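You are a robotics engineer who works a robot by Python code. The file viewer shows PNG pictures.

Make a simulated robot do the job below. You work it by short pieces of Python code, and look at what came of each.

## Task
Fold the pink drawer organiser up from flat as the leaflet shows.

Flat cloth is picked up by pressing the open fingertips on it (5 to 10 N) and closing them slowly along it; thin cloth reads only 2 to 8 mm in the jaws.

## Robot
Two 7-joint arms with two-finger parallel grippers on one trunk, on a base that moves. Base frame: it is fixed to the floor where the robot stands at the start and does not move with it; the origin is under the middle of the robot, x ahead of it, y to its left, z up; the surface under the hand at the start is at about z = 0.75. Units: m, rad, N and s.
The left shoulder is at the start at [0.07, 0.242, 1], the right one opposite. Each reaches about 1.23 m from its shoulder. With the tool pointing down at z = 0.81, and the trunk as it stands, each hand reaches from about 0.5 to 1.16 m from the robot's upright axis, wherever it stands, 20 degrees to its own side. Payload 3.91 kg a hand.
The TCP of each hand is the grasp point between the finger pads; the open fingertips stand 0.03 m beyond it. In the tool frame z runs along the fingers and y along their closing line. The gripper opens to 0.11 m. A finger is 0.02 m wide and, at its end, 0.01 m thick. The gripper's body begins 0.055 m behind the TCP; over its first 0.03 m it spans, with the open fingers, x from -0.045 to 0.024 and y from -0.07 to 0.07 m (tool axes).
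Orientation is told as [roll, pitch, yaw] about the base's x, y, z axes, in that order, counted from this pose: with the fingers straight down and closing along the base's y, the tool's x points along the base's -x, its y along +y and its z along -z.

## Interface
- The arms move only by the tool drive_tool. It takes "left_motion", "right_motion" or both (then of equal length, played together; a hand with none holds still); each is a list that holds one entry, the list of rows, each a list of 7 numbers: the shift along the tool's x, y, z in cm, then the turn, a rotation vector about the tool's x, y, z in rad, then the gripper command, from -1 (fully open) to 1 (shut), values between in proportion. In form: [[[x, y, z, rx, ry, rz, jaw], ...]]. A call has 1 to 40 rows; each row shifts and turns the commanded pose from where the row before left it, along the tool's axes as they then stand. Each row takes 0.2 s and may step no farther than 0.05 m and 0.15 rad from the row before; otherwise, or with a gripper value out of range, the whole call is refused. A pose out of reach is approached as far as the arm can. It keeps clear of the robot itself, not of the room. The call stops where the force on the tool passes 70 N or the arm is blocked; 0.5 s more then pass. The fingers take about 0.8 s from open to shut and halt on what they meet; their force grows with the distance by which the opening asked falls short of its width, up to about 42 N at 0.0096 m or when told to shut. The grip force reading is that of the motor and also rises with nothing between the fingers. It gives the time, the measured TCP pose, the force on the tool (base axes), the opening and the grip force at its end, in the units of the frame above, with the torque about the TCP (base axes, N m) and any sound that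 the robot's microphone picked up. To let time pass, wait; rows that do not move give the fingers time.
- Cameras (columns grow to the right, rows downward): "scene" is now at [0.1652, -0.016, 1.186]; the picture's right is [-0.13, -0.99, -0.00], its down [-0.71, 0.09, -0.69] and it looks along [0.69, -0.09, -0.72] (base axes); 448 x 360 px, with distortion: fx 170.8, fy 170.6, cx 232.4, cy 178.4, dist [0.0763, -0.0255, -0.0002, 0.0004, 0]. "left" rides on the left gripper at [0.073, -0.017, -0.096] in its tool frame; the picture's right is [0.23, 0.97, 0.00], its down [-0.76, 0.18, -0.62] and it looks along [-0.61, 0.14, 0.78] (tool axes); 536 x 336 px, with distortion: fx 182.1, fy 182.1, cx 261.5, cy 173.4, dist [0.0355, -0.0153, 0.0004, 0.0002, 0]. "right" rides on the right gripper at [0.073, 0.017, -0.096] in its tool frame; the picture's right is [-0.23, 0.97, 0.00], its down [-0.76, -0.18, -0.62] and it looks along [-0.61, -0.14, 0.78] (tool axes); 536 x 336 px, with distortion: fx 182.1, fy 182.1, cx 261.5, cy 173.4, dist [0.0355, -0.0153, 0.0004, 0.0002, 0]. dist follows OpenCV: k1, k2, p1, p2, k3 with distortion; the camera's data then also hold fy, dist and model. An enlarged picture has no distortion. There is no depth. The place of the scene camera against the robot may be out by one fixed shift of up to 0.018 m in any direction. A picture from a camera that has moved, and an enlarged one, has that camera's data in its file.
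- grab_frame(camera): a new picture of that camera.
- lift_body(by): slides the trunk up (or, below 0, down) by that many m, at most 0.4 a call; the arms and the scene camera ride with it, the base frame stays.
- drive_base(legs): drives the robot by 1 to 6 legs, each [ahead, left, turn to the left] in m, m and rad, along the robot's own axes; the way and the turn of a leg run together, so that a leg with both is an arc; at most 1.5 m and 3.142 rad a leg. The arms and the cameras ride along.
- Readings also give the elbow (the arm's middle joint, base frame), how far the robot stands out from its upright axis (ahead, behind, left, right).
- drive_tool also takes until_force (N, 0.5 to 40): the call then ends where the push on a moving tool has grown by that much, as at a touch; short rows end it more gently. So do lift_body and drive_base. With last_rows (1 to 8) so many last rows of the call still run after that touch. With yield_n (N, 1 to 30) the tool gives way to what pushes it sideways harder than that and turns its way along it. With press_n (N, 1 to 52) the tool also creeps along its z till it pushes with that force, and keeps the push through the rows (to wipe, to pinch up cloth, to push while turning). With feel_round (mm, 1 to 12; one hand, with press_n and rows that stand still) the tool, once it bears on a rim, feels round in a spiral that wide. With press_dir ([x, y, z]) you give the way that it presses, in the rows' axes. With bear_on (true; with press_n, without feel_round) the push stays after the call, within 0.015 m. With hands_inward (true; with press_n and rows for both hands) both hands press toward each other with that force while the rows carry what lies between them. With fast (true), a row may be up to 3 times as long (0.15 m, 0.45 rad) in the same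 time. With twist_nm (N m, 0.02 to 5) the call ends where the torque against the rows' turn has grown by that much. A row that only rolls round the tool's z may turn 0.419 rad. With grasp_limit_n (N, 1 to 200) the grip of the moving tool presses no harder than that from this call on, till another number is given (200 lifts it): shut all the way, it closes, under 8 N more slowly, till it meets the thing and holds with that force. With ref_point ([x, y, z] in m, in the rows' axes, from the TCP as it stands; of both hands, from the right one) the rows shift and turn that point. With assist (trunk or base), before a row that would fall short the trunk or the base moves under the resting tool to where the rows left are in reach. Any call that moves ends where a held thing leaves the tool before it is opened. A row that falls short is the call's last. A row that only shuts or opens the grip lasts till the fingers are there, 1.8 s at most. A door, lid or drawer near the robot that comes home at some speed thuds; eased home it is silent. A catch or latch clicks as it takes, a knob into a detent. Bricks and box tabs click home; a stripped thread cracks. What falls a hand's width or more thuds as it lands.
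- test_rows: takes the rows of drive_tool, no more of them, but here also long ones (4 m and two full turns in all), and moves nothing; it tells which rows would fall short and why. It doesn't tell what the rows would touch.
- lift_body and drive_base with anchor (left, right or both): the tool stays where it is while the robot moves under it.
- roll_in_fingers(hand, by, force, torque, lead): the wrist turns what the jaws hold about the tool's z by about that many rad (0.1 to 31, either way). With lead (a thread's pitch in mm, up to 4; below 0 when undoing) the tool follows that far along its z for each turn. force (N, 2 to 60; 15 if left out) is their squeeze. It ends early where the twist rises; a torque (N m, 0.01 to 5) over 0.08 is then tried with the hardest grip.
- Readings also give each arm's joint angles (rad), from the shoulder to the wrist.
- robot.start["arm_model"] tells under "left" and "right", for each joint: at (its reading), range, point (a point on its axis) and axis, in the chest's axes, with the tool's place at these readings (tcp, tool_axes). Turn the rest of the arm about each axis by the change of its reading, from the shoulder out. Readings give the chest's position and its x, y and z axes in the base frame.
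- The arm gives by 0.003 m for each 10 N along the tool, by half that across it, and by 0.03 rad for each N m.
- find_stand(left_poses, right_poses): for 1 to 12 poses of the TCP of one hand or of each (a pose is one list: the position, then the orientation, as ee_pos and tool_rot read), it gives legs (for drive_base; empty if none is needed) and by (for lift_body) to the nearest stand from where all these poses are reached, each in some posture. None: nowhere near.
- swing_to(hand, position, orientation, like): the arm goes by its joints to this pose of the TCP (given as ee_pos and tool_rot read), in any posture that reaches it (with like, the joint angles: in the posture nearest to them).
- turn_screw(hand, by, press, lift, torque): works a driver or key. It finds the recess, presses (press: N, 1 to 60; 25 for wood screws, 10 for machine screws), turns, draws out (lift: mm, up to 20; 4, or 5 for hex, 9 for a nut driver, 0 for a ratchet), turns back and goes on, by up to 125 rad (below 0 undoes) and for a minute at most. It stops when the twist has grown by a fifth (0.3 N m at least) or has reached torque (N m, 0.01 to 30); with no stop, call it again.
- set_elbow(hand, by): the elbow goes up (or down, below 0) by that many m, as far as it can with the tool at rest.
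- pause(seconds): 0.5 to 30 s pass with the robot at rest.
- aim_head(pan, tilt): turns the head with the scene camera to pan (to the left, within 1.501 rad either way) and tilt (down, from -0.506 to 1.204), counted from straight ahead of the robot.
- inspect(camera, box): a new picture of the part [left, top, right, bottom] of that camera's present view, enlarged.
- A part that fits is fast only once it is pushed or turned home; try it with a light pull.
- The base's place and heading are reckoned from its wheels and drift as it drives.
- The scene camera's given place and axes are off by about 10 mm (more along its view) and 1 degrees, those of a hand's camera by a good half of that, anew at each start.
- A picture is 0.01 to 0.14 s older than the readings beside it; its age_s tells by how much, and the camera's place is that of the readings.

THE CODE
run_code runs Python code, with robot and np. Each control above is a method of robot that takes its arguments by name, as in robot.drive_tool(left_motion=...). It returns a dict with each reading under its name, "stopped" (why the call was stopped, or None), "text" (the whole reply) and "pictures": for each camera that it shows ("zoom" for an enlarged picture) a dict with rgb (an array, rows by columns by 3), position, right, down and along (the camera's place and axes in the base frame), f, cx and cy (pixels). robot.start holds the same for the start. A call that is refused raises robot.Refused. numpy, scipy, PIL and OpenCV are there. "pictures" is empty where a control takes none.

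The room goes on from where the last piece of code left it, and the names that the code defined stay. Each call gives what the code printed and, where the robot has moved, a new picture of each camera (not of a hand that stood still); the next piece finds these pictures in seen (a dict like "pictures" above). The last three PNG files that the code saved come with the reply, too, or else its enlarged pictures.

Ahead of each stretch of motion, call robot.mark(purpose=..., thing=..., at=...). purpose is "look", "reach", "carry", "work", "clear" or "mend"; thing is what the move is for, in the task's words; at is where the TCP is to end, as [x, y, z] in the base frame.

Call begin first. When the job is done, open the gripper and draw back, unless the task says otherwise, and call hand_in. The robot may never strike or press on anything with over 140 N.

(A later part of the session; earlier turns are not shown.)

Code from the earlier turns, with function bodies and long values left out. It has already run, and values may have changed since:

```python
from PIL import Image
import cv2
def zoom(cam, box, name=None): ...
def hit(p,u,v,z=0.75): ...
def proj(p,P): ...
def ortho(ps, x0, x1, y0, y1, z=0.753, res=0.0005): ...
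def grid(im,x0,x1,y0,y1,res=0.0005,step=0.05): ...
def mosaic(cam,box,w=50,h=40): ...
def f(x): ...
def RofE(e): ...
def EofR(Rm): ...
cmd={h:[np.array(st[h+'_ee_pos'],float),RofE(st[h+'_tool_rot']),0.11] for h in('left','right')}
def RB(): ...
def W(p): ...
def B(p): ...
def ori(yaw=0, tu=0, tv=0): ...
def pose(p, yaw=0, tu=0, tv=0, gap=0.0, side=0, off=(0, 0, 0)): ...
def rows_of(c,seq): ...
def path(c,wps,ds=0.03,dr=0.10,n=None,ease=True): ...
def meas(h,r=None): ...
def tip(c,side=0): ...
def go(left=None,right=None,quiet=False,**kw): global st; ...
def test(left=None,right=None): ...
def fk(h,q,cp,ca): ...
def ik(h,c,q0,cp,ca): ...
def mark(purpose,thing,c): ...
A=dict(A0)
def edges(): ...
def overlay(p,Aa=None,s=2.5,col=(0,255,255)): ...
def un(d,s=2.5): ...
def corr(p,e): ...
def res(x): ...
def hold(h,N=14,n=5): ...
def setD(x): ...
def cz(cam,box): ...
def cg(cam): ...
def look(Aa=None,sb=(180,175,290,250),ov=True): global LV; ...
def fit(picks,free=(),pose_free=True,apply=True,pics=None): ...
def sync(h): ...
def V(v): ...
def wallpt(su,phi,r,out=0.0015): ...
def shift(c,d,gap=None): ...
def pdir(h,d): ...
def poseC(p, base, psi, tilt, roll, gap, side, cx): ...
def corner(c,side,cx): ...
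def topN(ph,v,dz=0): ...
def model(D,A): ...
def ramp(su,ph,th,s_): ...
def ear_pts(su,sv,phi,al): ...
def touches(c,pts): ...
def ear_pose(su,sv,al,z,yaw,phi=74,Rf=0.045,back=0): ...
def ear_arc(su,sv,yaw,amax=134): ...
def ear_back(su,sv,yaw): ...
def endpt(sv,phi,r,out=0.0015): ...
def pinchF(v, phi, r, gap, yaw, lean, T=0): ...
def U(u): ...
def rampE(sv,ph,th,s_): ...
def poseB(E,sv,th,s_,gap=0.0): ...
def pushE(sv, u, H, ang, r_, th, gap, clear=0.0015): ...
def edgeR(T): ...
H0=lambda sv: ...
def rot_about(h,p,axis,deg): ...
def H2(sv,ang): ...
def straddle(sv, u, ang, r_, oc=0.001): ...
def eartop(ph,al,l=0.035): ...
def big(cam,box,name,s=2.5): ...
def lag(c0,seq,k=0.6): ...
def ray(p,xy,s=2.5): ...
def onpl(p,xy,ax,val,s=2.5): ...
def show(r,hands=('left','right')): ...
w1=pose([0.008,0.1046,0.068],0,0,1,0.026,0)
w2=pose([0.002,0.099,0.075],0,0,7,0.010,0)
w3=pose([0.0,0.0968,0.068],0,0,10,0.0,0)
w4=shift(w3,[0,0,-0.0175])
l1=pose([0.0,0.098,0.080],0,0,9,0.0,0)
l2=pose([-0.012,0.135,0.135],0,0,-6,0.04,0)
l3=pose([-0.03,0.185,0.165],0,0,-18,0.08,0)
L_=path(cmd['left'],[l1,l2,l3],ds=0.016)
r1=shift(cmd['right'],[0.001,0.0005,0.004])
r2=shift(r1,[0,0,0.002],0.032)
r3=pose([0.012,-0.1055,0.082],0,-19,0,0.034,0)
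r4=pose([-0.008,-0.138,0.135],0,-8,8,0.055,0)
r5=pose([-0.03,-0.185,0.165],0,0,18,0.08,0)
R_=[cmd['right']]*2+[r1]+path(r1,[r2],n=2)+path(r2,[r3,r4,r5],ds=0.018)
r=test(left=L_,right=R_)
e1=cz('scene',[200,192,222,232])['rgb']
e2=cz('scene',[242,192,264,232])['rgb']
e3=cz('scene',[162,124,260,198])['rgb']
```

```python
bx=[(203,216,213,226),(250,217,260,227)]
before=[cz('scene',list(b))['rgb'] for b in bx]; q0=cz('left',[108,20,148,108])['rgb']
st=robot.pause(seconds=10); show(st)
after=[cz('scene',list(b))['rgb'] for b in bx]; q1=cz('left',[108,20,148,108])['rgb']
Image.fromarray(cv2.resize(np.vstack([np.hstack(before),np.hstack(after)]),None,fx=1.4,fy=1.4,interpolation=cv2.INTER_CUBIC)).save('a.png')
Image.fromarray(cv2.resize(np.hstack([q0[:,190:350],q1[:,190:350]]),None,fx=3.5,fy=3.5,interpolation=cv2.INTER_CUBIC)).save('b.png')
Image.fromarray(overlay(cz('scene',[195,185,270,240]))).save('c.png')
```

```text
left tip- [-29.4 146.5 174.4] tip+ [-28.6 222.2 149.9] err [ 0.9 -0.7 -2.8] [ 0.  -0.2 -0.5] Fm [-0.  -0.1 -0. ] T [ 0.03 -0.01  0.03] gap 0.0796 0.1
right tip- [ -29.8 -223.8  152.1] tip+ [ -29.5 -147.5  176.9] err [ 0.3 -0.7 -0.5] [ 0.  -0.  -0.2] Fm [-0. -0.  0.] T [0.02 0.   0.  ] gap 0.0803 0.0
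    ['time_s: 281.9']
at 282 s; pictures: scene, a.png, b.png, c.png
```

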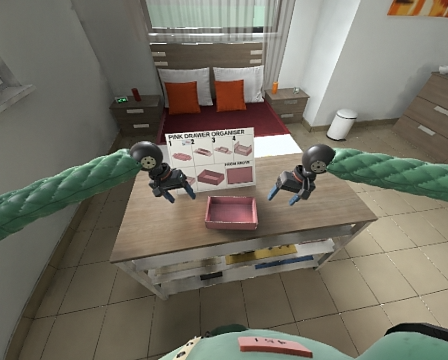

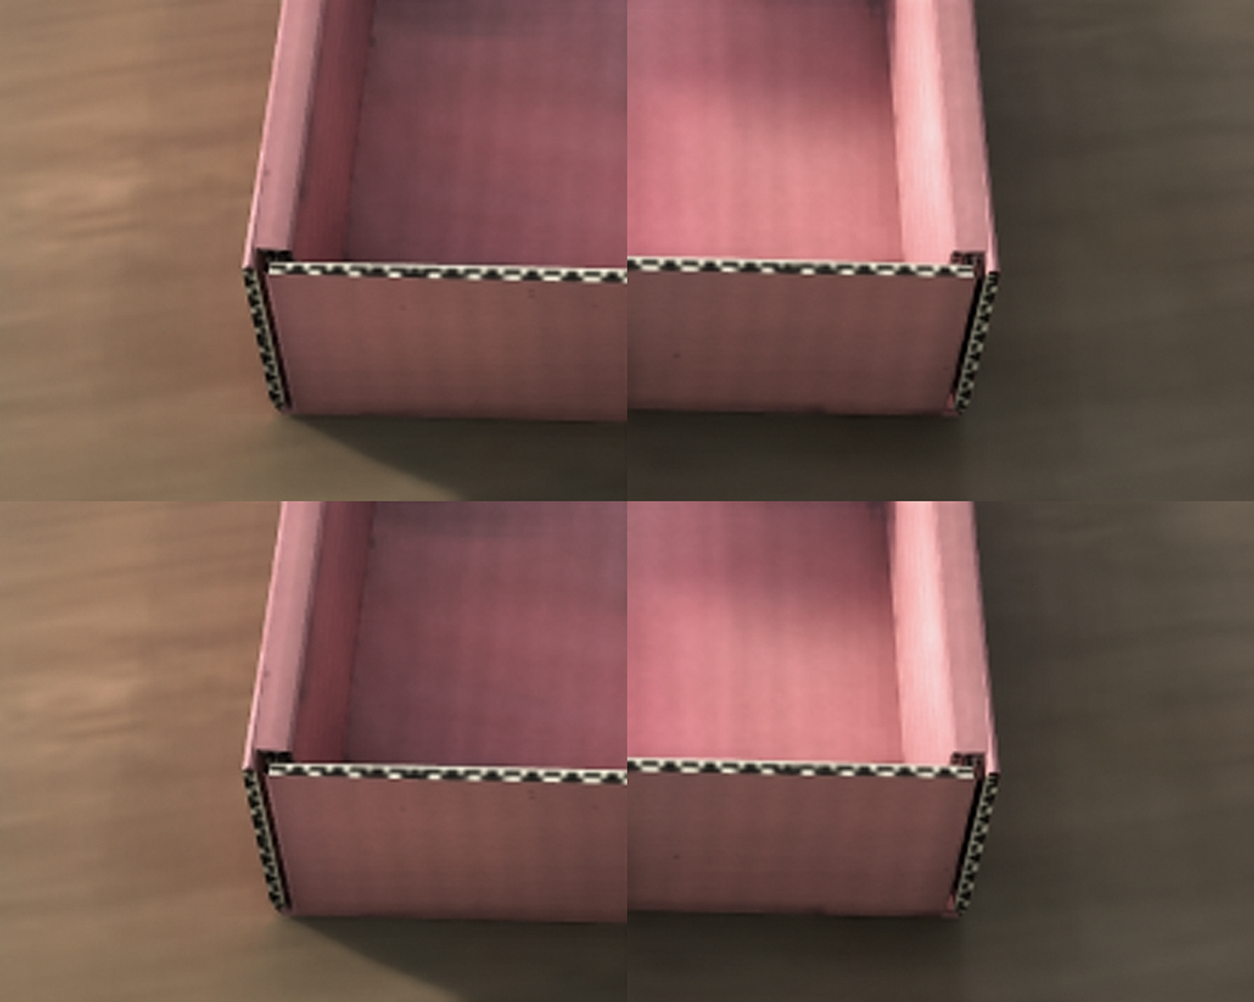

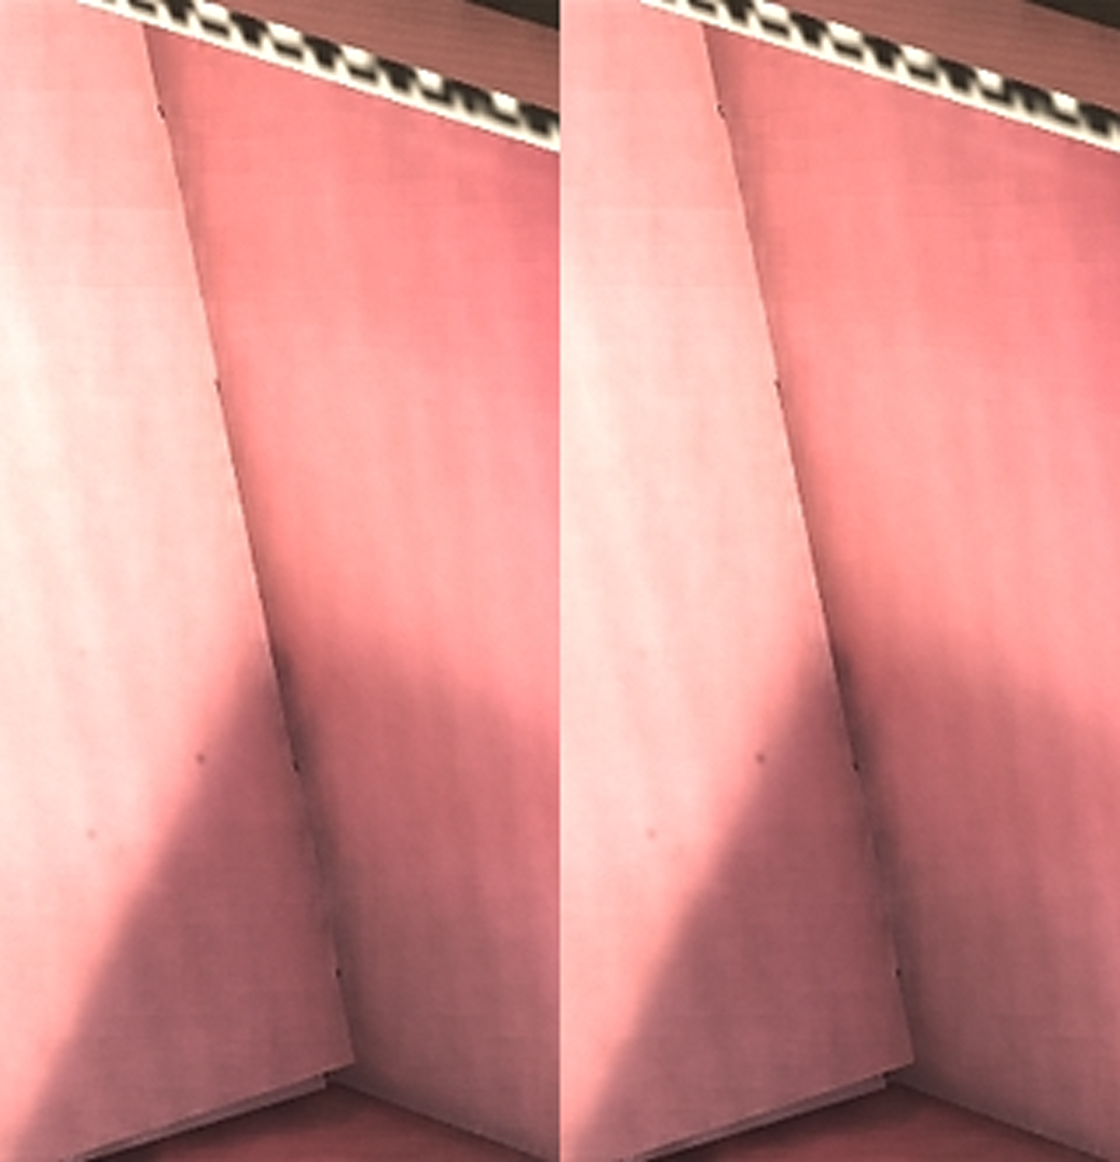

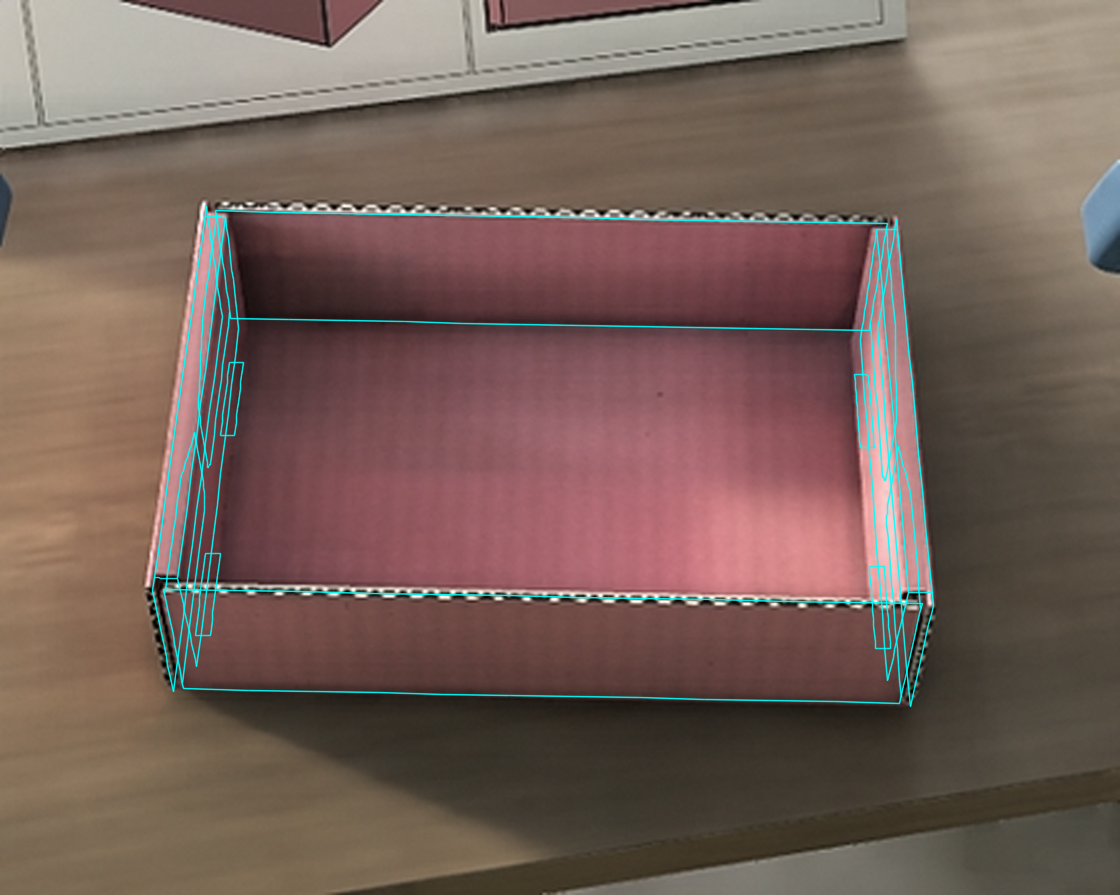

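Request:
hand_in()

```text
Handed in.
```

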